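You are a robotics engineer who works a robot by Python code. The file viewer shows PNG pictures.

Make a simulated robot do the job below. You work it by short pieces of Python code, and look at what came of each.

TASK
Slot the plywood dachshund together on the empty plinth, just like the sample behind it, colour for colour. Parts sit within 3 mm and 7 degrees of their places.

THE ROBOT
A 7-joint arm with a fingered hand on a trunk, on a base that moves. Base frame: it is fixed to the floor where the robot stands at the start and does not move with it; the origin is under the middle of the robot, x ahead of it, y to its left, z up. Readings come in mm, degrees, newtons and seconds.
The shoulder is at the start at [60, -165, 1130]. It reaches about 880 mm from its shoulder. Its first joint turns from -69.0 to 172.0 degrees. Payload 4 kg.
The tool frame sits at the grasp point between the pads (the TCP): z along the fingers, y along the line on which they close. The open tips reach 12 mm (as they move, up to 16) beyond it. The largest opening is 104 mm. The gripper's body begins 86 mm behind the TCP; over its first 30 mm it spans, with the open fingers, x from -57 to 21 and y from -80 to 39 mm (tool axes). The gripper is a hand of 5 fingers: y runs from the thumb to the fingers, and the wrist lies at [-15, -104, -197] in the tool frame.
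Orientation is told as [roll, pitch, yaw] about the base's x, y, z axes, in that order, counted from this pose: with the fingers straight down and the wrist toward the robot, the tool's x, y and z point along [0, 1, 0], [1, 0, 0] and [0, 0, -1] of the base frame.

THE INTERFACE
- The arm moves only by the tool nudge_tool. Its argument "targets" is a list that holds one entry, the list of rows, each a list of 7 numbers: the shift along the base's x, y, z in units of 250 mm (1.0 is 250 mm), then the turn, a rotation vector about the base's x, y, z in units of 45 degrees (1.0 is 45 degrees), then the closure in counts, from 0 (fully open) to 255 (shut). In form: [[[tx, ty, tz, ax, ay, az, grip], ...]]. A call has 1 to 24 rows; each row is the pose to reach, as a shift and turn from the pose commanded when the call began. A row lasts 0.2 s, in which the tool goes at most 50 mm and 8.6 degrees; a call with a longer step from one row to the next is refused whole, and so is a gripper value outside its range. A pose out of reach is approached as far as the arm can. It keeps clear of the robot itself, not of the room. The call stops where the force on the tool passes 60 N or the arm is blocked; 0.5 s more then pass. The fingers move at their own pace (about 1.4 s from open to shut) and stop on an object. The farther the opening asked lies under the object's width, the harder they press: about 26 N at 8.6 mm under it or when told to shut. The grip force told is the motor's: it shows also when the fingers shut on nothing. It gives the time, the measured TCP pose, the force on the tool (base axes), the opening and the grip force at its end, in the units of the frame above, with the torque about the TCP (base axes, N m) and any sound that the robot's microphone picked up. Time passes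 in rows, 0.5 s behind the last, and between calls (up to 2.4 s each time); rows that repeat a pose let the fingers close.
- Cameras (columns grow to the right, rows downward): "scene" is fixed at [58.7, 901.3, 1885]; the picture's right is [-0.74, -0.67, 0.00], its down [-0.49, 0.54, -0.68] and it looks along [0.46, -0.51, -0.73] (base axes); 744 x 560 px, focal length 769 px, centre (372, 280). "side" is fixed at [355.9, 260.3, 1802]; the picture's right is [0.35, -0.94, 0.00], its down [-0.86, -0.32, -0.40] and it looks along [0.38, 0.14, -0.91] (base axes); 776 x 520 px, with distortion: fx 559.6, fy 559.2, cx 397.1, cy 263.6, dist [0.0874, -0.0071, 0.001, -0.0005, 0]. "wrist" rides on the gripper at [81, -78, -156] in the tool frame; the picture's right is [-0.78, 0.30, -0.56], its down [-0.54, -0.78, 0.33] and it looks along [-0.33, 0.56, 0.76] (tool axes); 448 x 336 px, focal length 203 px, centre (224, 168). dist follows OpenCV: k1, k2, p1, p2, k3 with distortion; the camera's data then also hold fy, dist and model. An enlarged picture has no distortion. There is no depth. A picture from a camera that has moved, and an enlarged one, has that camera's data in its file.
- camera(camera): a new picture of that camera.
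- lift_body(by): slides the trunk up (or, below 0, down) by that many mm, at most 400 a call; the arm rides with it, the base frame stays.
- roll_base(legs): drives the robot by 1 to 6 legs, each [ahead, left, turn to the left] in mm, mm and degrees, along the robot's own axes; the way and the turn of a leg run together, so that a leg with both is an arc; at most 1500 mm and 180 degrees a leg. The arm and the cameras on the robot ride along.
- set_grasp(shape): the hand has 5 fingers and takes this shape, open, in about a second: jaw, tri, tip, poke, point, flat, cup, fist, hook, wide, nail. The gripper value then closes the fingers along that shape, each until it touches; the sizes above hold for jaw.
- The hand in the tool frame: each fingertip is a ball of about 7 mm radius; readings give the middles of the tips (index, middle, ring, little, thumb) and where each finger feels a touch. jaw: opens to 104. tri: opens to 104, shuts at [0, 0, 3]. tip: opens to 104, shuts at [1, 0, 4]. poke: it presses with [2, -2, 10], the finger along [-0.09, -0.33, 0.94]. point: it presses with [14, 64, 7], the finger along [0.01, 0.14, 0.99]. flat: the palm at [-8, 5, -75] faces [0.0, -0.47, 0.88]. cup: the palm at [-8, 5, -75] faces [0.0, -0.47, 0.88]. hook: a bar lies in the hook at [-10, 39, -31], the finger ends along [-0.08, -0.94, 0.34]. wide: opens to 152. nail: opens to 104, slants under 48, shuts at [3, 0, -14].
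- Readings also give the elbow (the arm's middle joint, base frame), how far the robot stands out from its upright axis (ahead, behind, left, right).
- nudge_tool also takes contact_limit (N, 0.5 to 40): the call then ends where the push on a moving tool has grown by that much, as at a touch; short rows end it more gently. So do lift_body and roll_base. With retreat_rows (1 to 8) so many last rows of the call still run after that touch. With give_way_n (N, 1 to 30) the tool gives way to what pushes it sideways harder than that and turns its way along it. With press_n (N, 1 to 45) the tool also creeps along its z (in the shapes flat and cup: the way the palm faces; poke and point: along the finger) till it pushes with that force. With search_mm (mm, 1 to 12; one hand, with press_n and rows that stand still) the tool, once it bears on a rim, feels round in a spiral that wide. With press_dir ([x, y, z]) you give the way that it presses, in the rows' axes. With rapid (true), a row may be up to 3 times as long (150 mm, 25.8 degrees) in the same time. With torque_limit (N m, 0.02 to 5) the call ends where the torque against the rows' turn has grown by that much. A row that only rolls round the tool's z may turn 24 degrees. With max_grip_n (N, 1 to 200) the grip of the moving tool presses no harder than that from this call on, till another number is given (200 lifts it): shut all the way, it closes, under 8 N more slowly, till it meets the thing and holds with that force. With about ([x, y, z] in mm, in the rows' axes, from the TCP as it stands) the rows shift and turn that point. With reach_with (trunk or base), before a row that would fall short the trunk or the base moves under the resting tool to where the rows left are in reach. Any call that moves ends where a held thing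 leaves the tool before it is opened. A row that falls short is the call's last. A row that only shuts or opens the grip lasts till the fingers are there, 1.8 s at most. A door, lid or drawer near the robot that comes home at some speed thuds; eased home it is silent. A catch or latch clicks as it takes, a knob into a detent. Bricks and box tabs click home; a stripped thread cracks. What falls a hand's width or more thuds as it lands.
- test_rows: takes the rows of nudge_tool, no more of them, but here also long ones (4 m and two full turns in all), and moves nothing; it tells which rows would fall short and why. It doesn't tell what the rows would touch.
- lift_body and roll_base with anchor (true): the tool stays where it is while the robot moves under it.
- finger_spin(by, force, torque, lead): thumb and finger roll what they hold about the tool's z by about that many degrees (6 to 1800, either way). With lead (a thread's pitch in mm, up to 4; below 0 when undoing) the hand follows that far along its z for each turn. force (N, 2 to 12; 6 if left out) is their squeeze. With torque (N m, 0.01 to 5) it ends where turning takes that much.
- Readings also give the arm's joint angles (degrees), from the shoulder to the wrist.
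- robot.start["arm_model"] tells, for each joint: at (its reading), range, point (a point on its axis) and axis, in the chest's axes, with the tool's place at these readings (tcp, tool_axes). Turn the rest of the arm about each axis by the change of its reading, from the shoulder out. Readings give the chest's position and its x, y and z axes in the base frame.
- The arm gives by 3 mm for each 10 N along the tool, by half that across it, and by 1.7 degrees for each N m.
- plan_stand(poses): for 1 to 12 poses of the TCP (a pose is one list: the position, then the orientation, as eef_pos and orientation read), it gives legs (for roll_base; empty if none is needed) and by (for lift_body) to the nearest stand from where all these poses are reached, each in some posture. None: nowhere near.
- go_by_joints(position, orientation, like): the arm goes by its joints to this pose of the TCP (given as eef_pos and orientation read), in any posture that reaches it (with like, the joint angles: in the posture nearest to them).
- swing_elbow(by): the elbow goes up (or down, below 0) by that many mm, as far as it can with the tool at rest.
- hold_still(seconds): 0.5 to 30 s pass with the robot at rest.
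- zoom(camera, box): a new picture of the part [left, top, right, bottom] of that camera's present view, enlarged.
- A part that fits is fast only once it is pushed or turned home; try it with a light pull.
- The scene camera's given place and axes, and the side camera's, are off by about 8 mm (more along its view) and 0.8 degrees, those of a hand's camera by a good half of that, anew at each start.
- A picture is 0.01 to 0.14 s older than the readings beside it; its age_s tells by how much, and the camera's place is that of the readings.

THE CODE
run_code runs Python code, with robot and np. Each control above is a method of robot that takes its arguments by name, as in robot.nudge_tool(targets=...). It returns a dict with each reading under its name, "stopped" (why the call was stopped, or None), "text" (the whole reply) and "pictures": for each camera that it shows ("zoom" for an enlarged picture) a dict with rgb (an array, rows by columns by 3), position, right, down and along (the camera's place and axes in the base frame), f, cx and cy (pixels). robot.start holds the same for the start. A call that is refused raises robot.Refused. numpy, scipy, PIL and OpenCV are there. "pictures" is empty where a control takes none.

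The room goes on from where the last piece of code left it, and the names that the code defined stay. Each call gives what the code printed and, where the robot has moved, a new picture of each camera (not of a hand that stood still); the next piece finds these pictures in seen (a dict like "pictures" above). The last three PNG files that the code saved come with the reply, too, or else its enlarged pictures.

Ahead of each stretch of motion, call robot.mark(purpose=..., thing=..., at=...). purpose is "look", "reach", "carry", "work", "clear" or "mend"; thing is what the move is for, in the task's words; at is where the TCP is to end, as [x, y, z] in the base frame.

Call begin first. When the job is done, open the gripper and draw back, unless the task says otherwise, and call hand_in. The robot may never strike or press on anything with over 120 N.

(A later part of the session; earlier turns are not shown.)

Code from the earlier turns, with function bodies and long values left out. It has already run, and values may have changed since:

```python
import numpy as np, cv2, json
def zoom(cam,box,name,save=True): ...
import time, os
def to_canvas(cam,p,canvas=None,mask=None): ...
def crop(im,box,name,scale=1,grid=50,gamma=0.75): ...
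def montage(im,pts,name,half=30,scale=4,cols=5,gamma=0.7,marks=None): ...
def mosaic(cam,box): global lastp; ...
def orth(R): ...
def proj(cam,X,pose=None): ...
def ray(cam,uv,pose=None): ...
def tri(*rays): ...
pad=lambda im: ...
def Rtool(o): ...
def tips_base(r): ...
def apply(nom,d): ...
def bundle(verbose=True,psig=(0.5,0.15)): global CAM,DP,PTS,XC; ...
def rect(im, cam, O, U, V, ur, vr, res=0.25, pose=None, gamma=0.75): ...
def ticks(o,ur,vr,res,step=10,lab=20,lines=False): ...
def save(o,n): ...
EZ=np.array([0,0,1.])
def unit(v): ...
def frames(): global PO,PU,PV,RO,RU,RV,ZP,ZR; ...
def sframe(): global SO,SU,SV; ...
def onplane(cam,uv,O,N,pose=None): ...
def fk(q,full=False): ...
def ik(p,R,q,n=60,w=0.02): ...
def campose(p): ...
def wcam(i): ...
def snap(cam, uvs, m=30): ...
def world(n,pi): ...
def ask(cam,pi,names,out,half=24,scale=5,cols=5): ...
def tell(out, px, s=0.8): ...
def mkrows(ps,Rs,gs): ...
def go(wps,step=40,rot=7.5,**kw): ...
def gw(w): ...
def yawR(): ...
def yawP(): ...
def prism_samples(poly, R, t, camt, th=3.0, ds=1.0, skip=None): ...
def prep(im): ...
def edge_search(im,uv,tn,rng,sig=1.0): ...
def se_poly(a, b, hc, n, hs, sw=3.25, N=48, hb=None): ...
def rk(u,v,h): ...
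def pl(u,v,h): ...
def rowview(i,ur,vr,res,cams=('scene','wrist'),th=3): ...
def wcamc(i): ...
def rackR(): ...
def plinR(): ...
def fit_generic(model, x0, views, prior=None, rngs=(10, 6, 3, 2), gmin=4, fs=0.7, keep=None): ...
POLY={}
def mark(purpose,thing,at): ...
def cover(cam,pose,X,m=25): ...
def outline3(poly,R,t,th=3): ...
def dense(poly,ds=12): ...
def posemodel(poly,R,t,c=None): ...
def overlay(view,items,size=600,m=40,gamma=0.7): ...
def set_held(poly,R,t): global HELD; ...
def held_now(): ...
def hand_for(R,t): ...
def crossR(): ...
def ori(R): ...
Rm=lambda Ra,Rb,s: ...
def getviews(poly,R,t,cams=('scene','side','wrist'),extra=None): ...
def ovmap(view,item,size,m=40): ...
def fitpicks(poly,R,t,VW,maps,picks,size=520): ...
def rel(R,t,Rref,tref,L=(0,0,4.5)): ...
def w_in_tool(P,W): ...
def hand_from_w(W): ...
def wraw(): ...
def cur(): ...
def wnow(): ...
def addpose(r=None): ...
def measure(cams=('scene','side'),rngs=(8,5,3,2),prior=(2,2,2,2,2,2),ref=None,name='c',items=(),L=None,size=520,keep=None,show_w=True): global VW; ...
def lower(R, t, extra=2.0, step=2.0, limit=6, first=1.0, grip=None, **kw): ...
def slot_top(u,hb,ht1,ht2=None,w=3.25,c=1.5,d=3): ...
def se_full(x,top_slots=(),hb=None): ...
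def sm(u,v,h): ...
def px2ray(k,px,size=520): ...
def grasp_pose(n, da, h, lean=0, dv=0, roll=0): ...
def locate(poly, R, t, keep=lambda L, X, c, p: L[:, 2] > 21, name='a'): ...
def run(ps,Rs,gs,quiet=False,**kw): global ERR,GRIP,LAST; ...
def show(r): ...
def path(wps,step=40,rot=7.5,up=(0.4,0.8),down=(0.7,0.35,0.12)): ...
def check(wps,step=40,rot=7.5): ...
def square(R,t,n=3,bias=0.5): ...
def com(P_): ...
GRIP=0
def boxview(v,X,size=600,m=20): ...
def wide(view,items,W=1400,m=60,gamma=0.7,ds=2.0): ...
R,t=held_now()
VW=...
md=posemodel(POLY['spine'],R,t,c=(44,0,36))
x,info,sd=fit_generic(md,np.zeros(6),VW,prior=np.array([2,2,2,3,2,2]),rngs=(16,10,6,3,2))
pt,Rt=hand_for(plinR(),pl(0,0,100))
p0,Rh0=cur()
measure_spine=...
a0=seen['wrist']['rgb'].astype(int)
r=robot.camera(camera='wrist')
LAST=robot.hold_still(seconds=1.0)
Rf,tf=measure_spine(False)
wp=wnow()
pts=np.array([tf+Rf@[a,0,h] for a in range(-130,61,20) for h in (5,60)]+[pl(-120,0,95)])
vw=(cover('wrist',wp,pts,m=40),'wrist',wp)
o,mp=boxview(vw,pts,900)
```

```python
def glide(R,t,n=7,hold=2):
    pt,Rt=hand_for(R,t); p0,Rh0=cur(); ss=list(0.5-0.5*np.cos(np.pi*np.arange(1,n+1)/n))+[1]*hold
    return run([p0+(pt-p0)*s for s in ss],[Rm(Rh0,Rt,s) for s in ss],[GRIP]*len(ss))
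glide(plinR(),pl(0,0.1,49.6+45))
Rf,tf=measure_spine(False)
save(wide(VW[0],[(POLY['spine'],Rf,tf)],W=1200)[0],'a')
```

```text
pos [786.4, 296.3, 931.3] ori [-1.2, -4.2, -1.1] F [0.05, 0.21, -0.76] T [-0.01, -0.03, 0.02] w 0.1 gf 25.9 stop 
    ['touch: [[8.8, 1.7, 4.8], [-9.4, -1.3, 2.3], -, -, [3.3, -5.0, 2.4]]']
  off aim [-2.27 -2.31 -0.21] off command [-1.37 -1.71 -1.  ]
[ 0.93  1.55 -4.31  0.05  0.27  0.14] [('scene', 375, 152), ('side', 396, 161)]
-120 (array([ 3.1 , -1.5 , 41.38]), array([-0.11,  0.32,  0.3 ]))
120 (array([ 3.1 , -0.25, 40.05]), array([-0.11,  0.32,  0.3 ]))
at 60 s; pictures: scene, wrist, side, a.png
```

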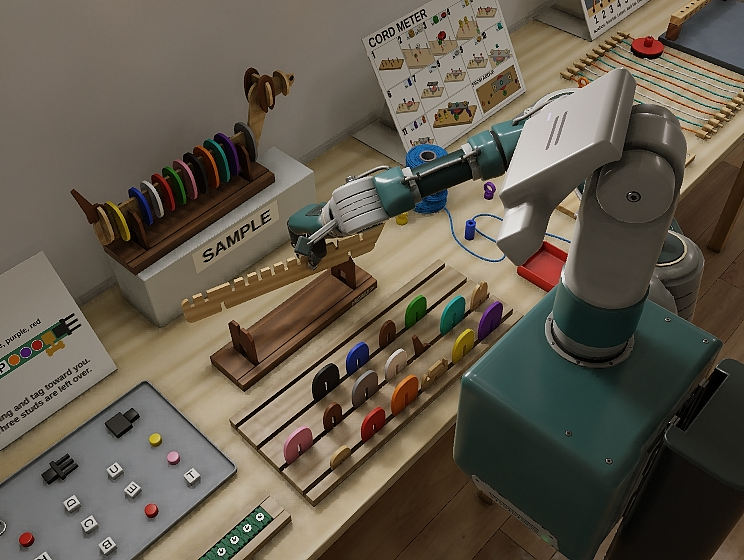

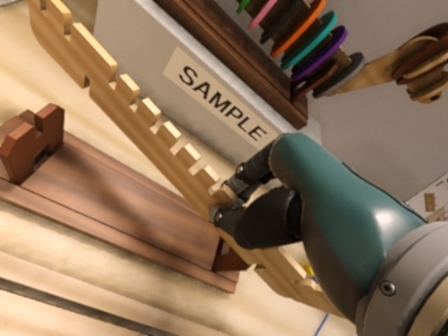

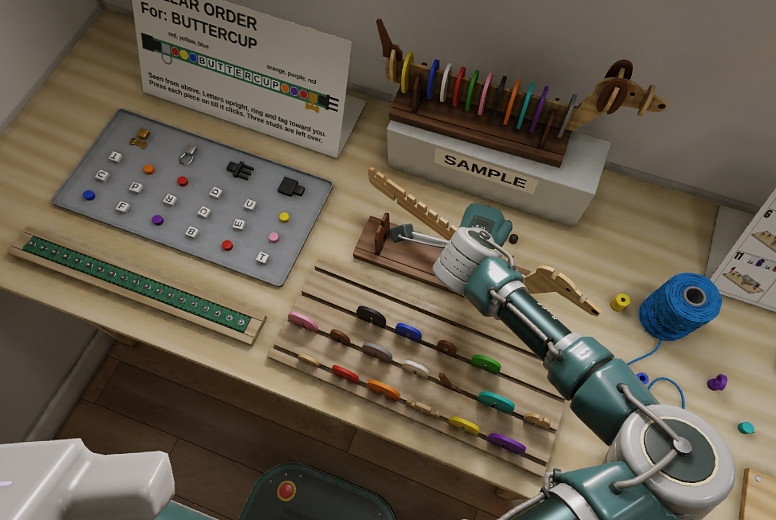

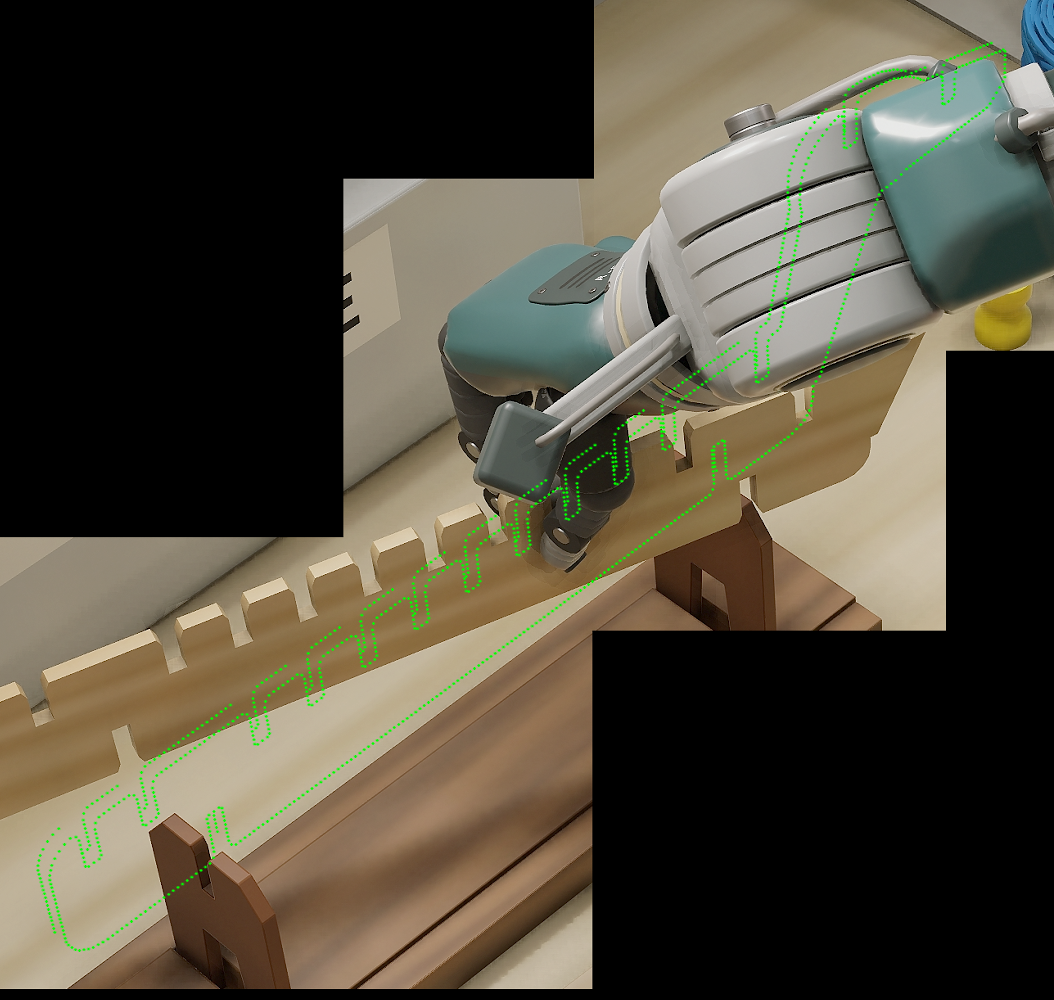

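```python
print(LAST['fingertips'],LAST['clock'])
r=robot.camera(camera='side'); print(r['text'])
Rn,tn=plinR(),pl(0,0,49.6+45)
md=posemodel(POLY['spine'],Rn,tn,c=(44,0,36)); _,R,t=md([0,0,0,0,0,-13.])
VW=getviews(POLY['spine'],R,t,('scene','side'),extra=np.vstack([outline3(dense(POLY['leg']),crossR(),pl(u,0,2.3))[0] for u in(-120,120)]+[outline3(dense(POLY['spine']),R,t+d*EZ)[0] for d in(-15,15)]))
maps=[]
for v,n in zip(VW,'ab'):
    o,mp=wide(v,[(POLY['spine'],R,t)],m=100); save(o,n); maps.append(mp)
```

```text
[[8.6, 5.9, 5.3], [-9.6, 3.0, 2.5], [-25.7, -5.3, -65.9], [-37.1, -4.9, -70.0], [4.0, -9.1, 3.1]] 59.7
taken
at 60 s; pictures: a.png, b.png
```

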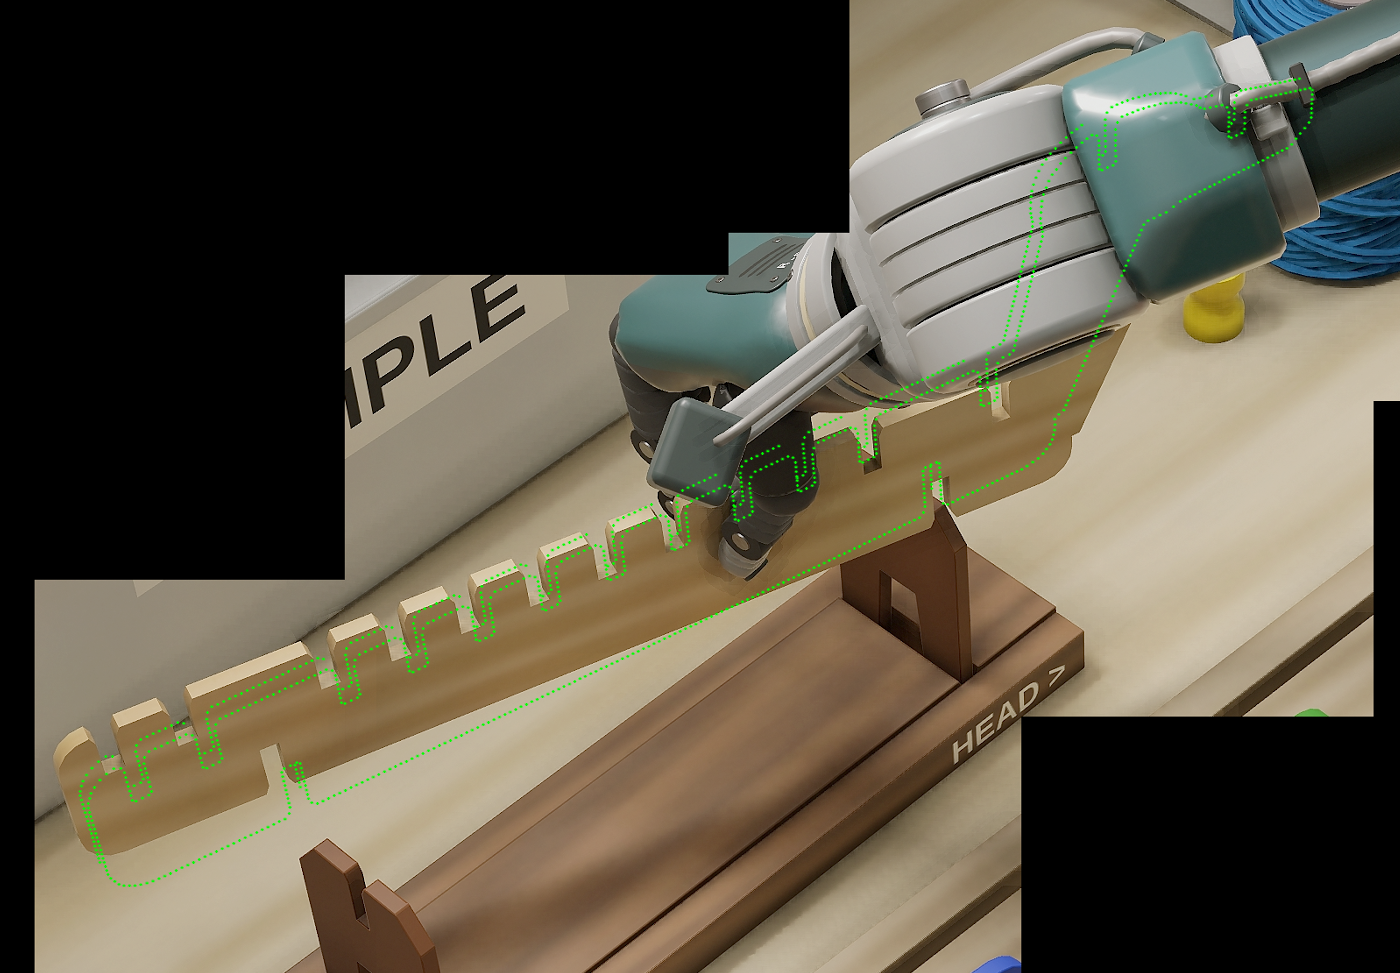

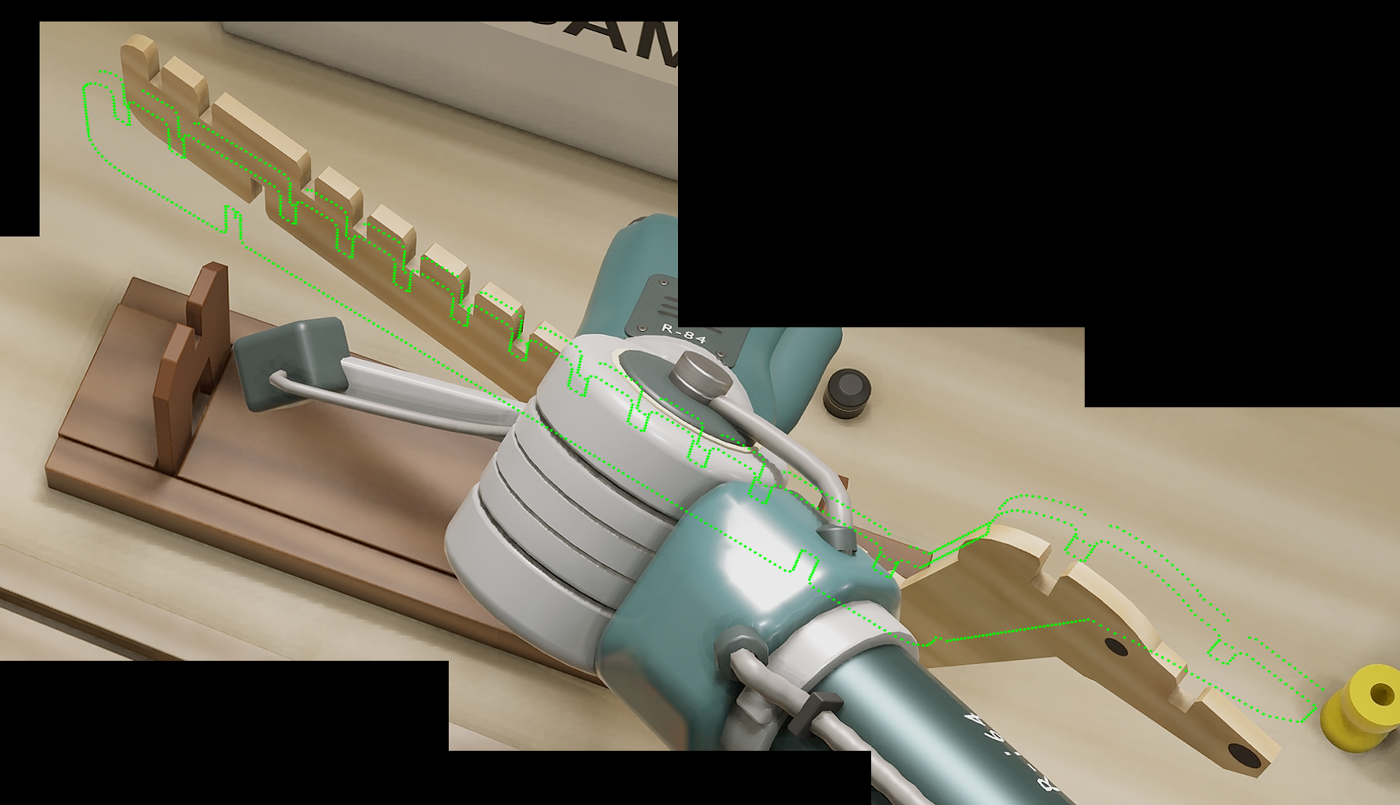

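```python
picks=[(1,(1245,755),(269.2,-3,112)),(1,(1116,647),(221.2,-3,122)),(1,(1057,657),(207.7,-3,92)),(1,(250,177),(-123.25,-3,26.9)),(0,(261,749),(-123.25,-3,26.9)),(0,(1085,433),(173.4,-3,22.5)),(0,(958,517),(124.75,-3,4.7)),(0,(297,783),(-115.25,-3,4.7))]
Rf,tf=fitpicks(POLY['spine'],R,t,VW,maps,picks,size=0)
md=posemodel(POLY['spine'],Rf,tf,c=(44,0,36)); x,info,sd=fit_generic(md,np.zeros(6),VW,prior=np.array([2,2,2,2,1,1]),rngs=(8,5,3,2)); print(x,info)
_,Rf,tf=md(x); set_held(POLY['spine'],Rf,tf)
for u in (-120,44,120): print(u,rel(Rf,tf,plinR(),pl(0,0,49.6),L=(u,0,4.7)))
save(wide(VW[0],[(POLY['spine'],Rf,tf)],W=1100)[0],'a')
```

```text
[-0.99  2.68 -1.33  0.55 -1.32 -5.87] [-0.  0.  0. -0. -2. -1. -0.  3.  1. -2. -3. -0.  0.  2.  0. -1.]
[-0.62  1.06 -0.45  0.43 -0.41 -0.17] [('scene', 1547, 1185), ('side', 1380, 672)]
-120 (array([ 8.91, 53.52, 39.39]), array([  0.76,  -1.85, -19.03]))
44 (array([-0.14,  0.02, 44.23]), array([  0.76,  -1.85, -19.03]))
120 (array([ -4.33, -24.77,  46.48]), array([  0.76,  -1.85, -19.03]))
at 60 s; pictures: a.png
```

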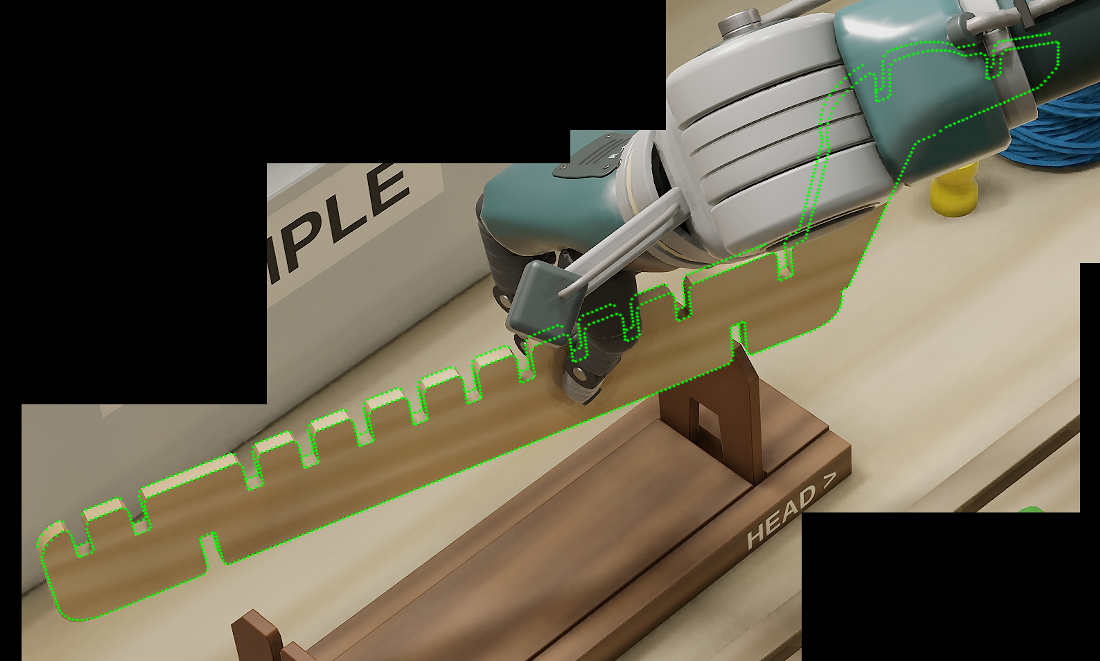

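```python
pt,Rt=hand_for(plinR(),pl(0,0.1,49.6+49)); p0,Rh0=cur(); print(pt-p0,ori(Rt))
mark('mend','spine',pt)
n=14; ss=0.5-0.5*np.cos(np.pi*np.arange(1,n+1)/n); lift=8*np.sin(np.pi*np.arange(1,n+1)/n)**0.7
lift[-1]=0
ps=[p0+(pt-p0)*s+l*EZ for s,l in zip(ss,lift)]+[pt]*2; Rs=[Rm(Rh0,Rt,s) for s in ss]+[Rt]*2
print(robot.test_rows(targets=[mkrows(ps,Rs,[255]*16)])['text'][:60])
run(ps,Rs,[255]*16); print(LAST['fingertips'])
Rf,tf=measure_spine(False)
save(wide(VW[0],[(POLY['spine'],Rf,tf)],W=1000)[0],'a')
```

```text
[ 1.47 -1.37  4.68] [ 0.77 -3.78 17.81]
every row is in reach
fingertips at the last pose, as now be
pos [786.9, 294.4, 937.1] ori [0.7, -4.0, 17.4] F [0.24, 0.07, -1.02] T [0.02, 0.0, 0.02] w 0.1 gf 25.8 stop 
    ['touch: [[8.6, 0.1, 3.8], [-10.7, 3.4, 3.0], -, -, [-1.1, -3.6, 3.3]]']
  off aim [-0.34  0.32  0.44] off command [-1.71 -1.39 -0.56]
[[9.4, 4.2, 4.4], [-9.4, 6.6, 3.2], [-25.7, -5.3, -65.9], [-37.1, -4.9, -70.0], [-1.7, -9.0, 3.1]]
[-1.1  -1.33  0.95  2.16  0.55  1.66] [('scene', 453, 155), ('side', 260, 104)]
-120 (array([-1.68, -3.57, 51.8 ]), array([2.4 , 0.51, 1.16]))
120 (array([-1.74,  1.33, 49.77]), array([2.4 , 0.51, 1.16]))
at 63 s; pictures: scene, wrist, side, a.png
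```

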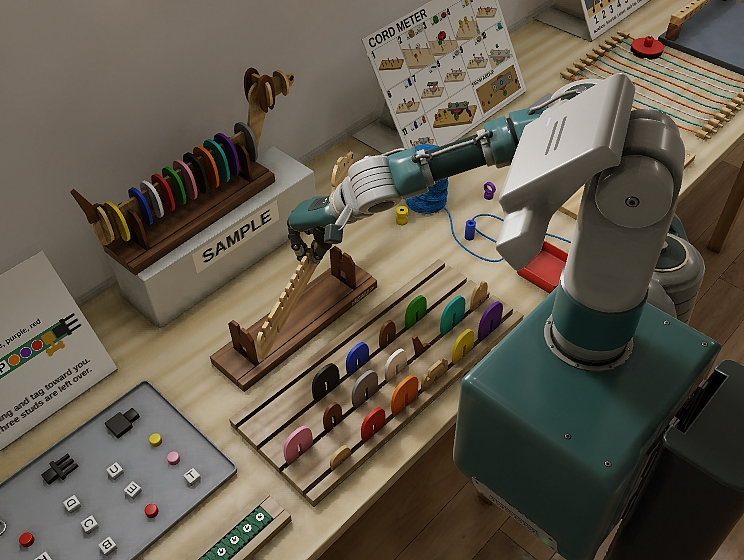

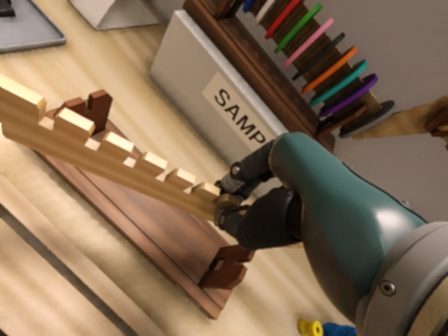

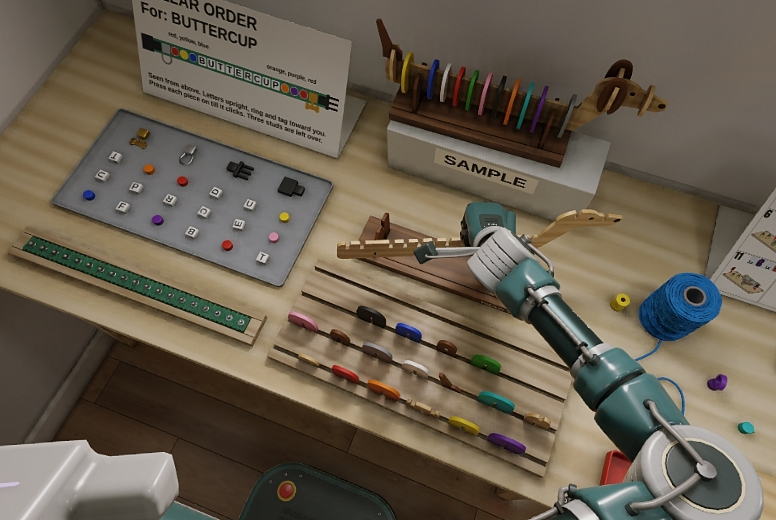

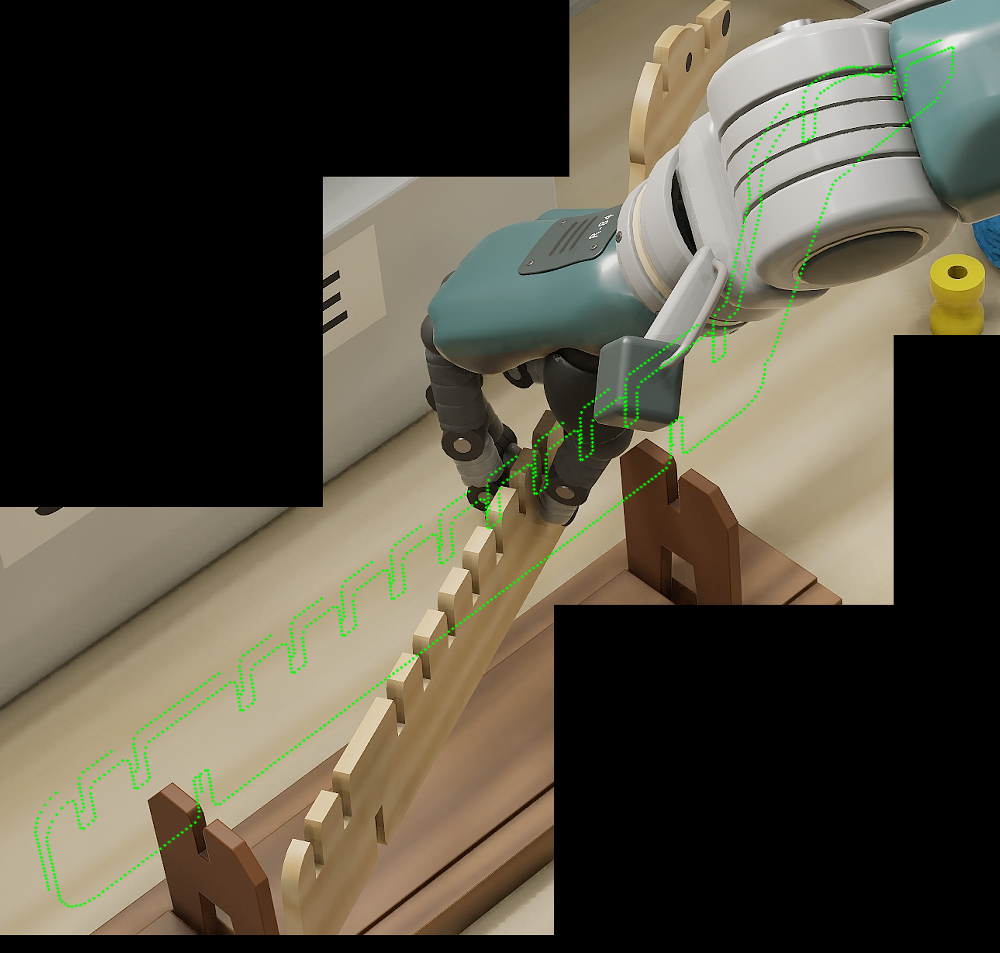

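```python
def global_fit(VW,Rn,tn,yaws,pitches=(0,),c=(44,0,36)):
    best=None
    for yw in yaws:
      for pc in pitches:
        _,R,t=posemodel(POLY['spine'],Rn,tn,c=c)([0,0,0,0,0,yw]); _,R,t=posemodel(POLY['spine'],R,t,c=c)([0,0,0,0,pc,0])
        md=posemodel(POLY['spine'],R,t,c=c)
        x,info,sd=fit_generic(md,np.zeros(6),VW,prior=np.array([2,2,2,2,2,2]),rngs=(16,10,6,3,2)); sc=sum(i[2] for i in info)
        if best is None or sc>best[0]: best=(sc,md(x),info,yw,pc)
    print(best[0],best[2:]); return best[1][1:]
Rn,tn=plinR(),pl(0,0,49.6+49)
_,R,t=posemodel(POLY['spine'],Rn,tn,c=(44,0,36))([0,0,0,0,0,28.])
VW=getviews(POLY['spine'],R,t,('scene','side'),extra=np.vstack([outline3(dense(POLY['spine']),R,t+d*EZ)[0] for d in(-15,15)]))
t0=time.time(); Rf,tf=global_fit(VW,Rn,tn,(25,27,29,31),(-1.5,1.5)); print(time.time()-t0)
set_held(POLY['spine'],Rf,tf)
for u in (-120,44,120): print(u,rel(Rf,tf,plinR(),pl(0,0,49.6),L=(u,0,4.7)))
for v,n in zip(VW,'ab'): save(wide(v,[(POLY['spine'],Rf,tf)],W=1100)[0],n)
```

```text
1561 ([('scene', 1029, 651), ('side', 1391, 910)], 25, 1.5)
23.85182809829712
-120 (array([ 17.17, -69.36,  54.72]), array([-1.1 ,  3.74, 25.55]))
44 (array([ 0.79,  1.22, 43.68]), array([-1.1 ,  3.74, 25.55]))
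120 (array([-6.8 , 33.93, 38.56]), array([-1.1 ,  3.74, 25.55]))
at 63 s; pictures: a.png, b.png
```

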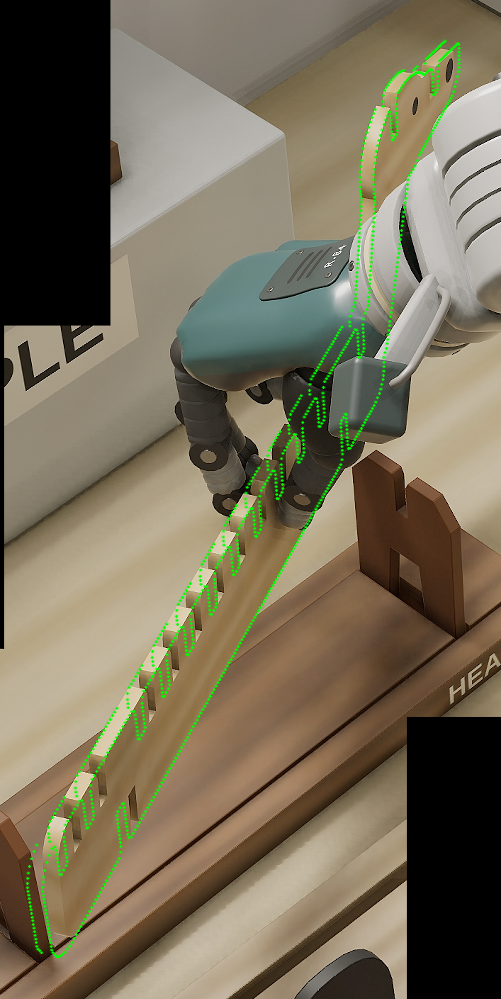

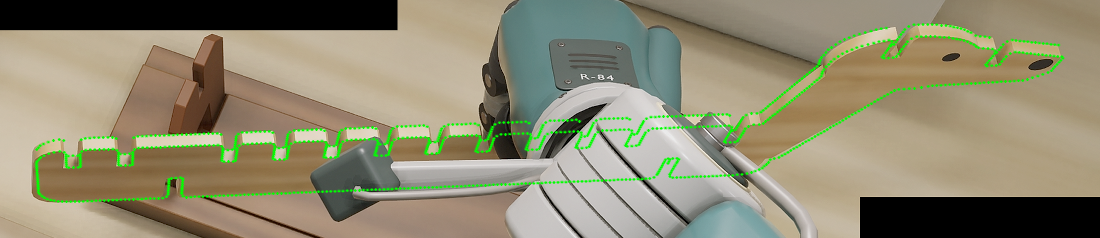

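```python
maps=[wide(v,[(POLY['spine'],Rf,tf)],W=1100)[1] for v in VW]
picks=[(1,(1040,64),(269.2,-3,112)),(1,(951,57),(221.2,-3,122)),(0,(449,70),(269.2,-3,112)),(0,(415,105),(221.2,-3,122)),(1,(168,178),(-123.25,-3,26.9)),(0,(128,793),(-123.25,-3,26.9))]
Rf,tf=fitpicks(POLY['spine'],Rf,tf,VW,maps,picks,size=0)
md=posemodel(POLY['spine'],Rf,tf,c=(44,0,36)); x,info,sd=fit_generic(md,np.zeros(6),VW,prior=np.array([2,2,2,2,1,1]),rngs=(8,5,3,2)); print(x,info)
_,Rf,tf=md(x); set_held(POLY['spine'],Rf,tf)
for u in (-120,44,120): print(u,rel(Rf,tf,plinR(),pl(0,0,49.6),L=(u,0,4.7)))
for v,n in zip(VW,'ab'): save(wide(v,[(POLY['spine'],Rf,tf)],W=1100)[0],n)
```

```text
[ 0.26 -3.69  7.87  0.27  3.1   1.51] [ 1.  0.  0. -0. -0.  0.  0.  1. -1. -0.  0.  0.]
[-0.66 -0.31  0.58 -0.07 -0.28 -0.12] [('scene', 1448, 1166), ('side', 1585, 1242)]
-120 (array([ 18.02, -76.23,  69.16]), array([-1.49,  6.58, 26.9 ]))
44 (array([-0.77, -2.44, 50.09]), array([-1.49,  6.58, 26.9 ]))
120 (array([-9.47, 31.76, 41.25]), array([-1.49,  6.58, 26.9 ]))
at 63 s; pictures: a.png, b.png
```

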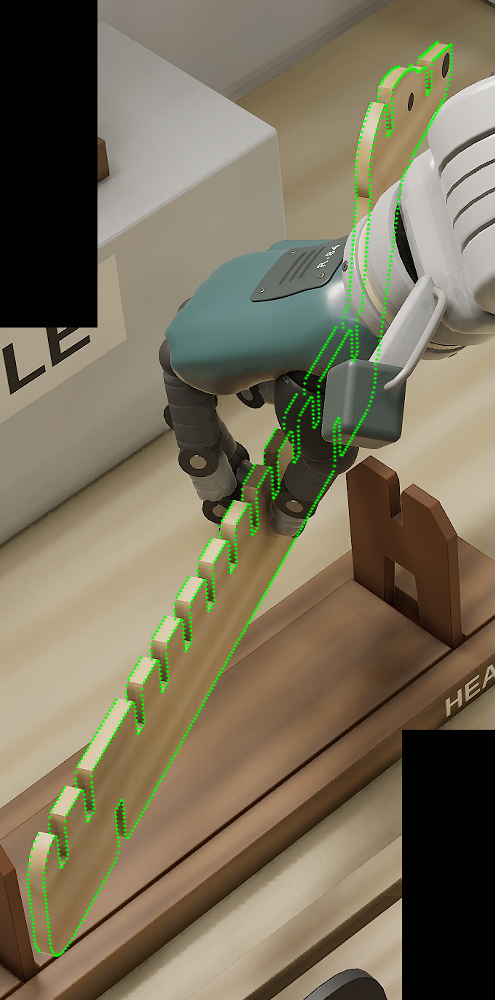

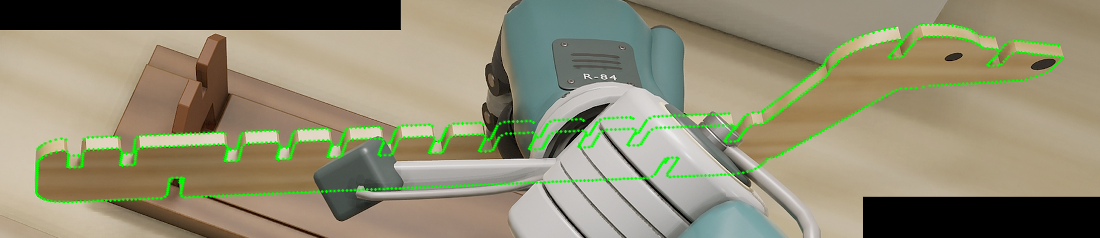

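```python
p0,Rh0=cur(); mark('mend','spine',p0+20*EZ)
ss=[0.1,0.35,0.65,0.9,1]
run([p0+20*s*EZ for s in ss],[Rh0]*5,[255]*5,max_grip_n=10); print(LAST['clock'],LAST['fingertips'])
fr=[]
def frame():
    a=robot.camera(camera='wrist')['pictures']['wrist']['rgb']; b=robot.zoom(camera='side',box=[320,150,640,364])['pictures']['zoom']['rgb']
    return np.vstack([a,cv2.resize(b,(448,300),interpolation=cv2.INTER_AREA)])
fr.append(frame())
for k in range(2):
    LAST=robot.hold_still(seconds=0.7); show(LAST); print(LAST['clock'],LAST['fingertips']); fr.append(frame())
save(np.hstack(fr),'a')
```

```text
pos [786.6, 294.5, 955.6] ori [0.7, -4.0, 17.4] F [-0.8, 0.4, 0.4] T [0.01, -0.03, 0.03] w 0.1 gf 10.2 stop 
    ['touch: [[10.0, 1.4, 5.1], [-7.9, -1.1, 1.9], -, -, [2.5, -6.1, 4.4]]']
  off aim [ 1.94 -0.08 -0.78] off command [ 0.23 -1.47 -1.34]
64.5 [[10.2, 5.9, 4.6], [-9.0, 3.7, 1.8], [-25.7, -5.3, -65.9], [-37.1, -4.9, -70.0], [2.7, -11.0, 3.8]]
pos [786.5, 295.0, 955.7] ori [0.7, -4.0, 17.4] F [-0.03, 0.46, -0.93] T [0.03, 0.01, 0.0] w 0.1 gf 10.0 stop 
    ['touch: [[9.6, -0.9, 4.9], [-8.1, 0.4, 1.8], -, -, [0.9, -5.6, 3.3]]']
65.2 [[8.9, 4.9, 5.1], [-7.9, 4.5, 3.2], [-25.7, -5.3, -65.9], [-37.1, -4.9, -70.0], [0.9, -10.4, 3.4]]
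pos [786.5, 295.0, 955.7] ori [0.7, -4.0, 17.4] F [-0.34, -0.18, -0.95] T [0.01, -0.02, 0.02] w 0.1 gf 10.1 stop 
    ['touch: [[9.3, 0.1, 3.8], [-7.7, -0.3, 2.6], -, -, [0.4, -5.7, 3.9]]']
65.9 [[8.6, 4.6, 4.2], [-7.8, 4.9, 3.7], [-25.7, -5.3, -65.9], [-37.1, -4.9, -70.0], [0.9, -10.4, 3.4]]
at 66 s; pictures: scene, wrist, side, a.png
```

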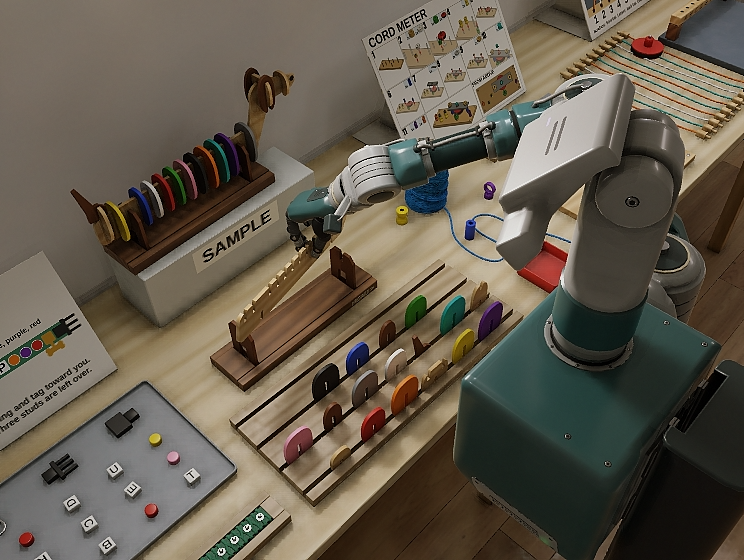

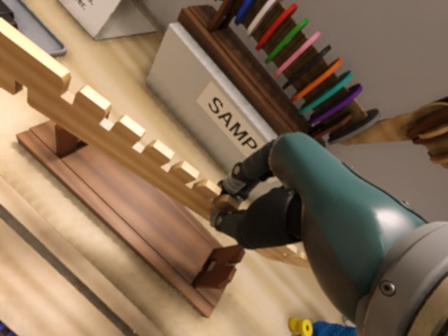

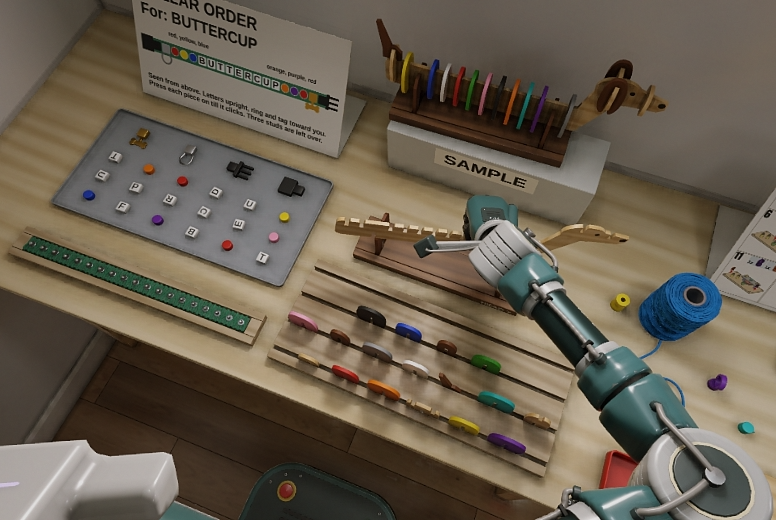

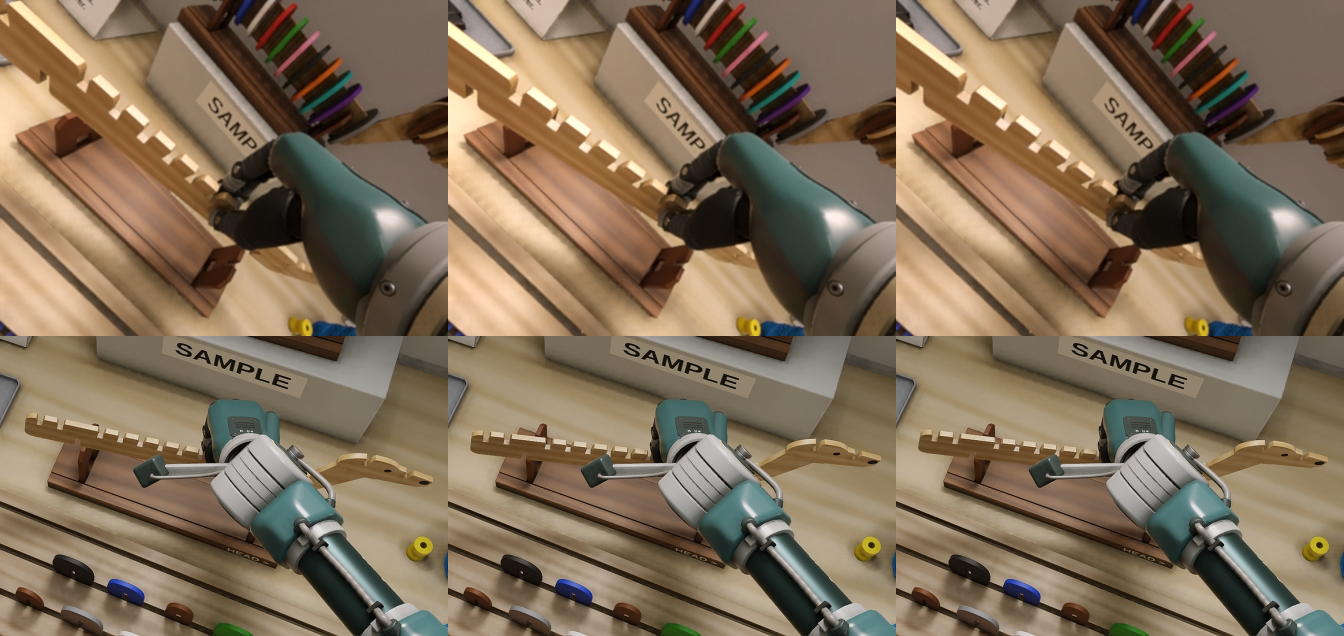

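```python
def spine_now(guess=None,rngs=(16,10,6,3,2)):
    global VW
    R,t=held_now() if guess is None else guess
    VW=getviews(POLY['spine'],R,t,('scene','side'),extra=np.vstack([outline3(dense(POLY['spine']),R,t+d*EZ)[0] for d in(-8,8)]))
    return refit(R,t,rngs)
def refit(R,t,rngs=(16,10,6,3,2)):
    md=posemodel(POLY['spine'],R,t,c=(44,0,36)); x,info,sd=fit_generic(md,np.zeros(6),VW,prior=np.array([1.5,1.5,1.5,2,2,2]),rngs=rngs); print(x,info)
    _,Rf,tf=md(x); set_held(POLY['spine'],Rf,tf)
    for u in (-120,44,120): print(u,rel(Rf,tf,plinR(),pl(0,0,49.6),L=(u,0,4.7)))
    return Rf,tf
def dots(cam,im,R,t,pose=None):
    # centres of the black eye and nose dots near where they are expected
    out=[]
    for L in ((269.2,-3,112),(221.2,-3,122)):
        u=proj(cam,t+R@np.array(L),pose); x0,y0=(u-70).astype(int); g=im[y0:y0+140,x0:x0+140].astype(float)
        m=((g.max(2)<60)&(g.sum(2)>0)).astype(np.uint8); n,lab,st,ce=cv2.connectedComponentsWithStats(m)
        k=[i for i in range(1,n) if 80<st[i,4]<1500]
        out.append(min([ce[i]+[x0+.5,y0+.5] for i in k],key=lambda c:np.linalg.norm(c-u)) if k else None)
    return out
w0=robot.zoom(camera='wrist',box=[0,10,120,100])['pictures']['zoom']['rgb']
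LAST=robot.hold_still(seconds=1.0); show(LAST); print(LAST['clock'],LAST['fingertips'])
w1=robot.zoom(camera='wrist',box=[0,10,120,100])['pictures']['zoom']['rgb']
save(np.hstack([w0,w1]),'c')
p,Rh=cur()
_,R,t=posemodel(POLY['spine'],plinR(),pl(0,0,49.6+69),c=(44,0,36))([0,0,0,0,0,16.])
VW=getviews(POLY['spine'],R,t,('scene','side'),extra=np.vstack([outline3(dense(POLY['spine']),R,t+d*EZ)[0] for d in(-15,15)]))
maps=[]
for v,n in zip(VW,'ab'):
    o,mp=wide(v,[(POLY['spine'],R,t)],W=1200,m=100); save(o,n); maps.append(mp)
```

```text
pos [786.5, 294.9, 955.7] ori [0.7, -4.0, 17.4] F [0.05, -0.04, -0.9] T [0.01, 0.03, -0.01] w 0.1 gf 9.5 stop 
    ['touch: [[8.9, 0.0, 3.4], [-8.0, 0.4, 3.2], -, -, [1.3, -5.6, 3.8]]']
66.9 [[8.6, 4.6, 4.2], [-7.8, 4.9, 3.7], [-25.7, -5.3, -65.9], [-37.1, -4.9, -70.0], [0.9, -10.4, 3.4]]
at 67 s; pictures: scene, wrist, side, c.png, a.png, b.png
```

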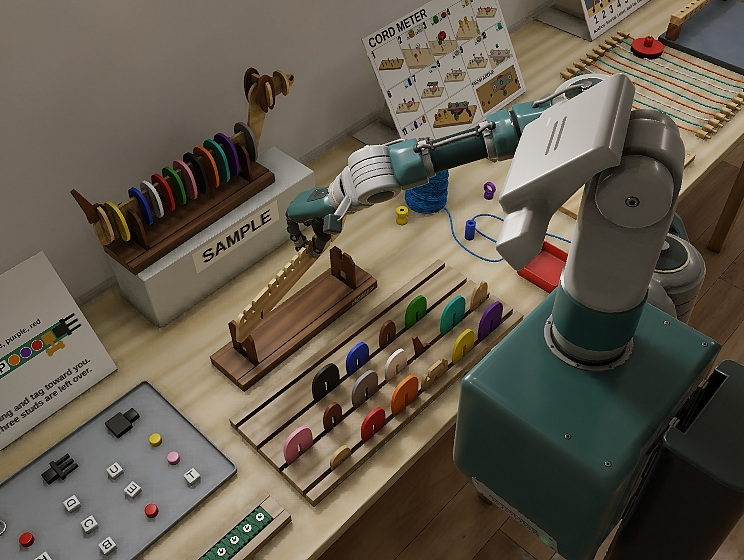

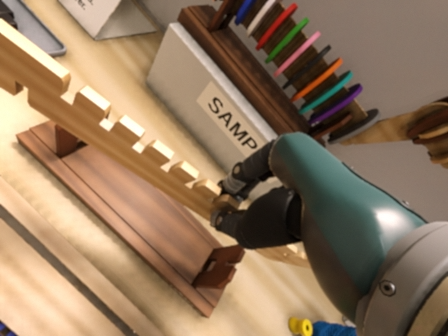

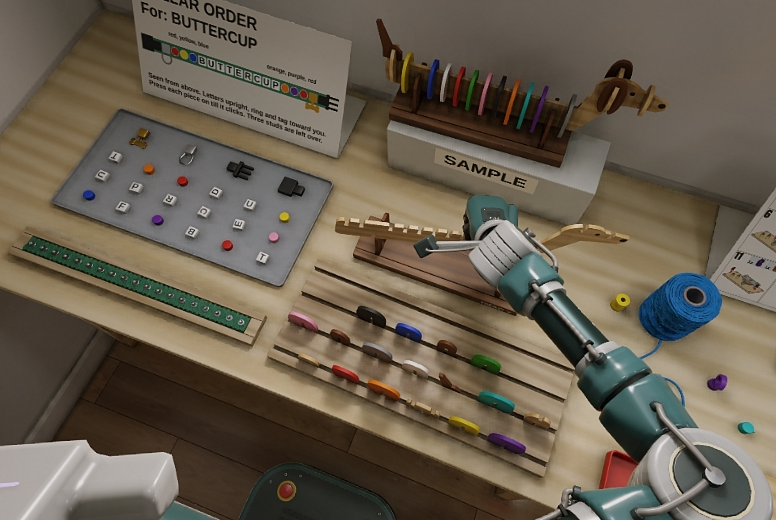

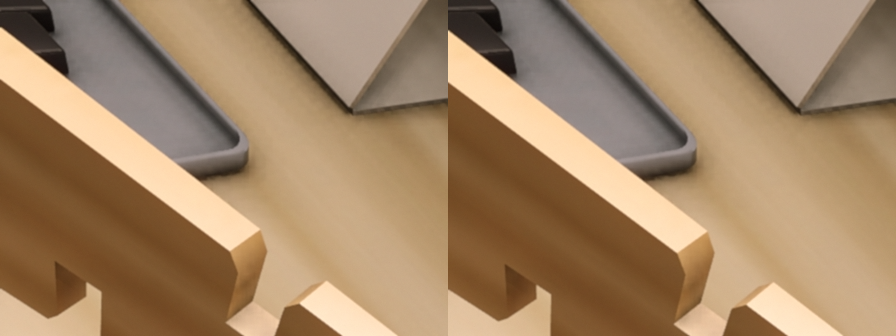

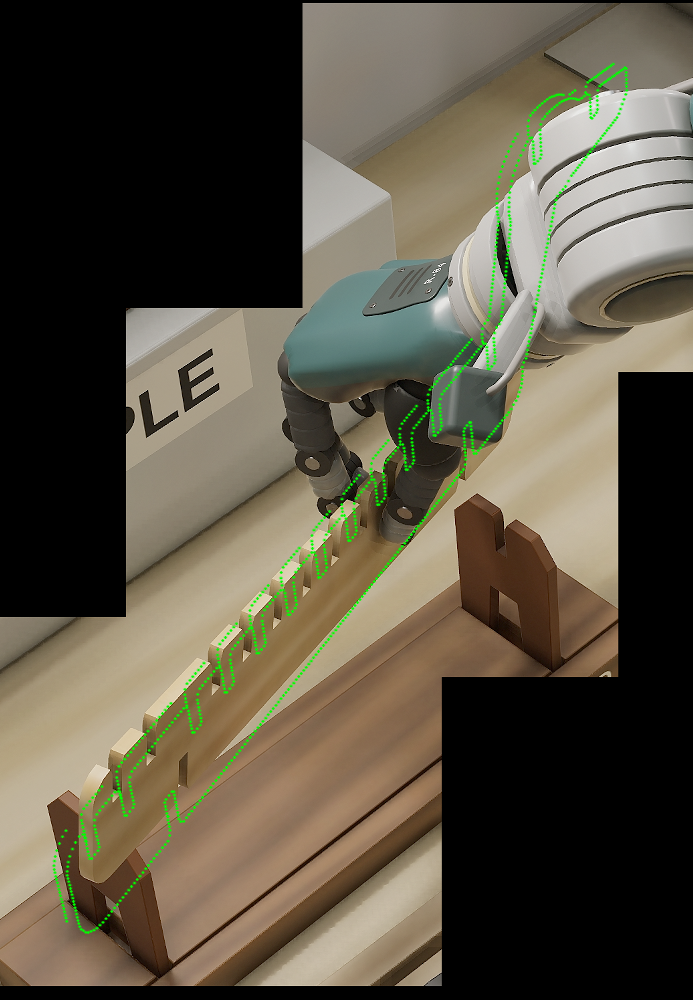

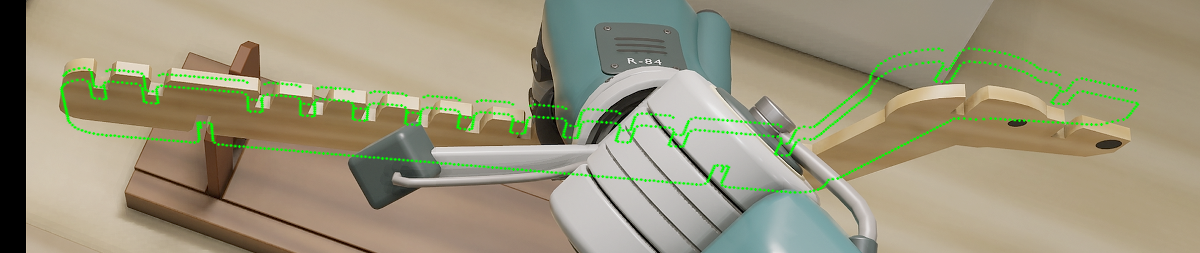

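```python
picks=[(1,(1108,144),(269.2,-3,112)),(1,(1017,123),(221.2,-3,122)),(1,(197,105),(-123.25,-3,26.9)),(0,(179,760),(-123.25,-3,26.9)),(0,(187,787),(-115.25,-3,4.7)),(0,(463,485),(124.75,-3,4.7)),(1,(960,145),(207.7,-3,92))]
Rf,tf=fitpicks(POLY['spine'],R,t,VW,maps,picks,size=0)
Rf,tf=refit(Rf,tf,(10,6,3,2))
for v,n in zip(VW,'ab'): save(wide(v,[(POLY['spine'],Rf,tf)],W=1100)[0],n)
pt,Rt=hand_for(plinR(),pl(0,0.1,49.6+49)); print(pt-cur()[0],ori(Rt),HELD['R'].T@(np.array([0,0,3.])-HELD['t']))
```

```text
[ 6.92 -5.32  6.28  3.6  10.05  2.36] [-0.  1. -0.  0.  2. 11. -2. -4.  0.  1.  0. -5. -8. -1.]
[-0.58 -0.83  0.88 -0.15 -0.55 -0.13] [('scene', 1342, 1130), ('side', 1566, 1160)]
-120 (array([  7.  , -53.36,  96.38]), array([ 2.11,  9.93, 18.19]))
44 (array([-3.61, -1.92, 69.51]), array([ 2.11,  9.93, 18.19]))
120 (array([-8.53, 21.92, 57.07]), array([ 2.11,  9.93, 18.19]))
[  1.94   1.34 -19.88] [-8.75 -0.26 -0.52] [46.15  2.6  35.29]
at 67 s; pictures: a.png, b.png
```

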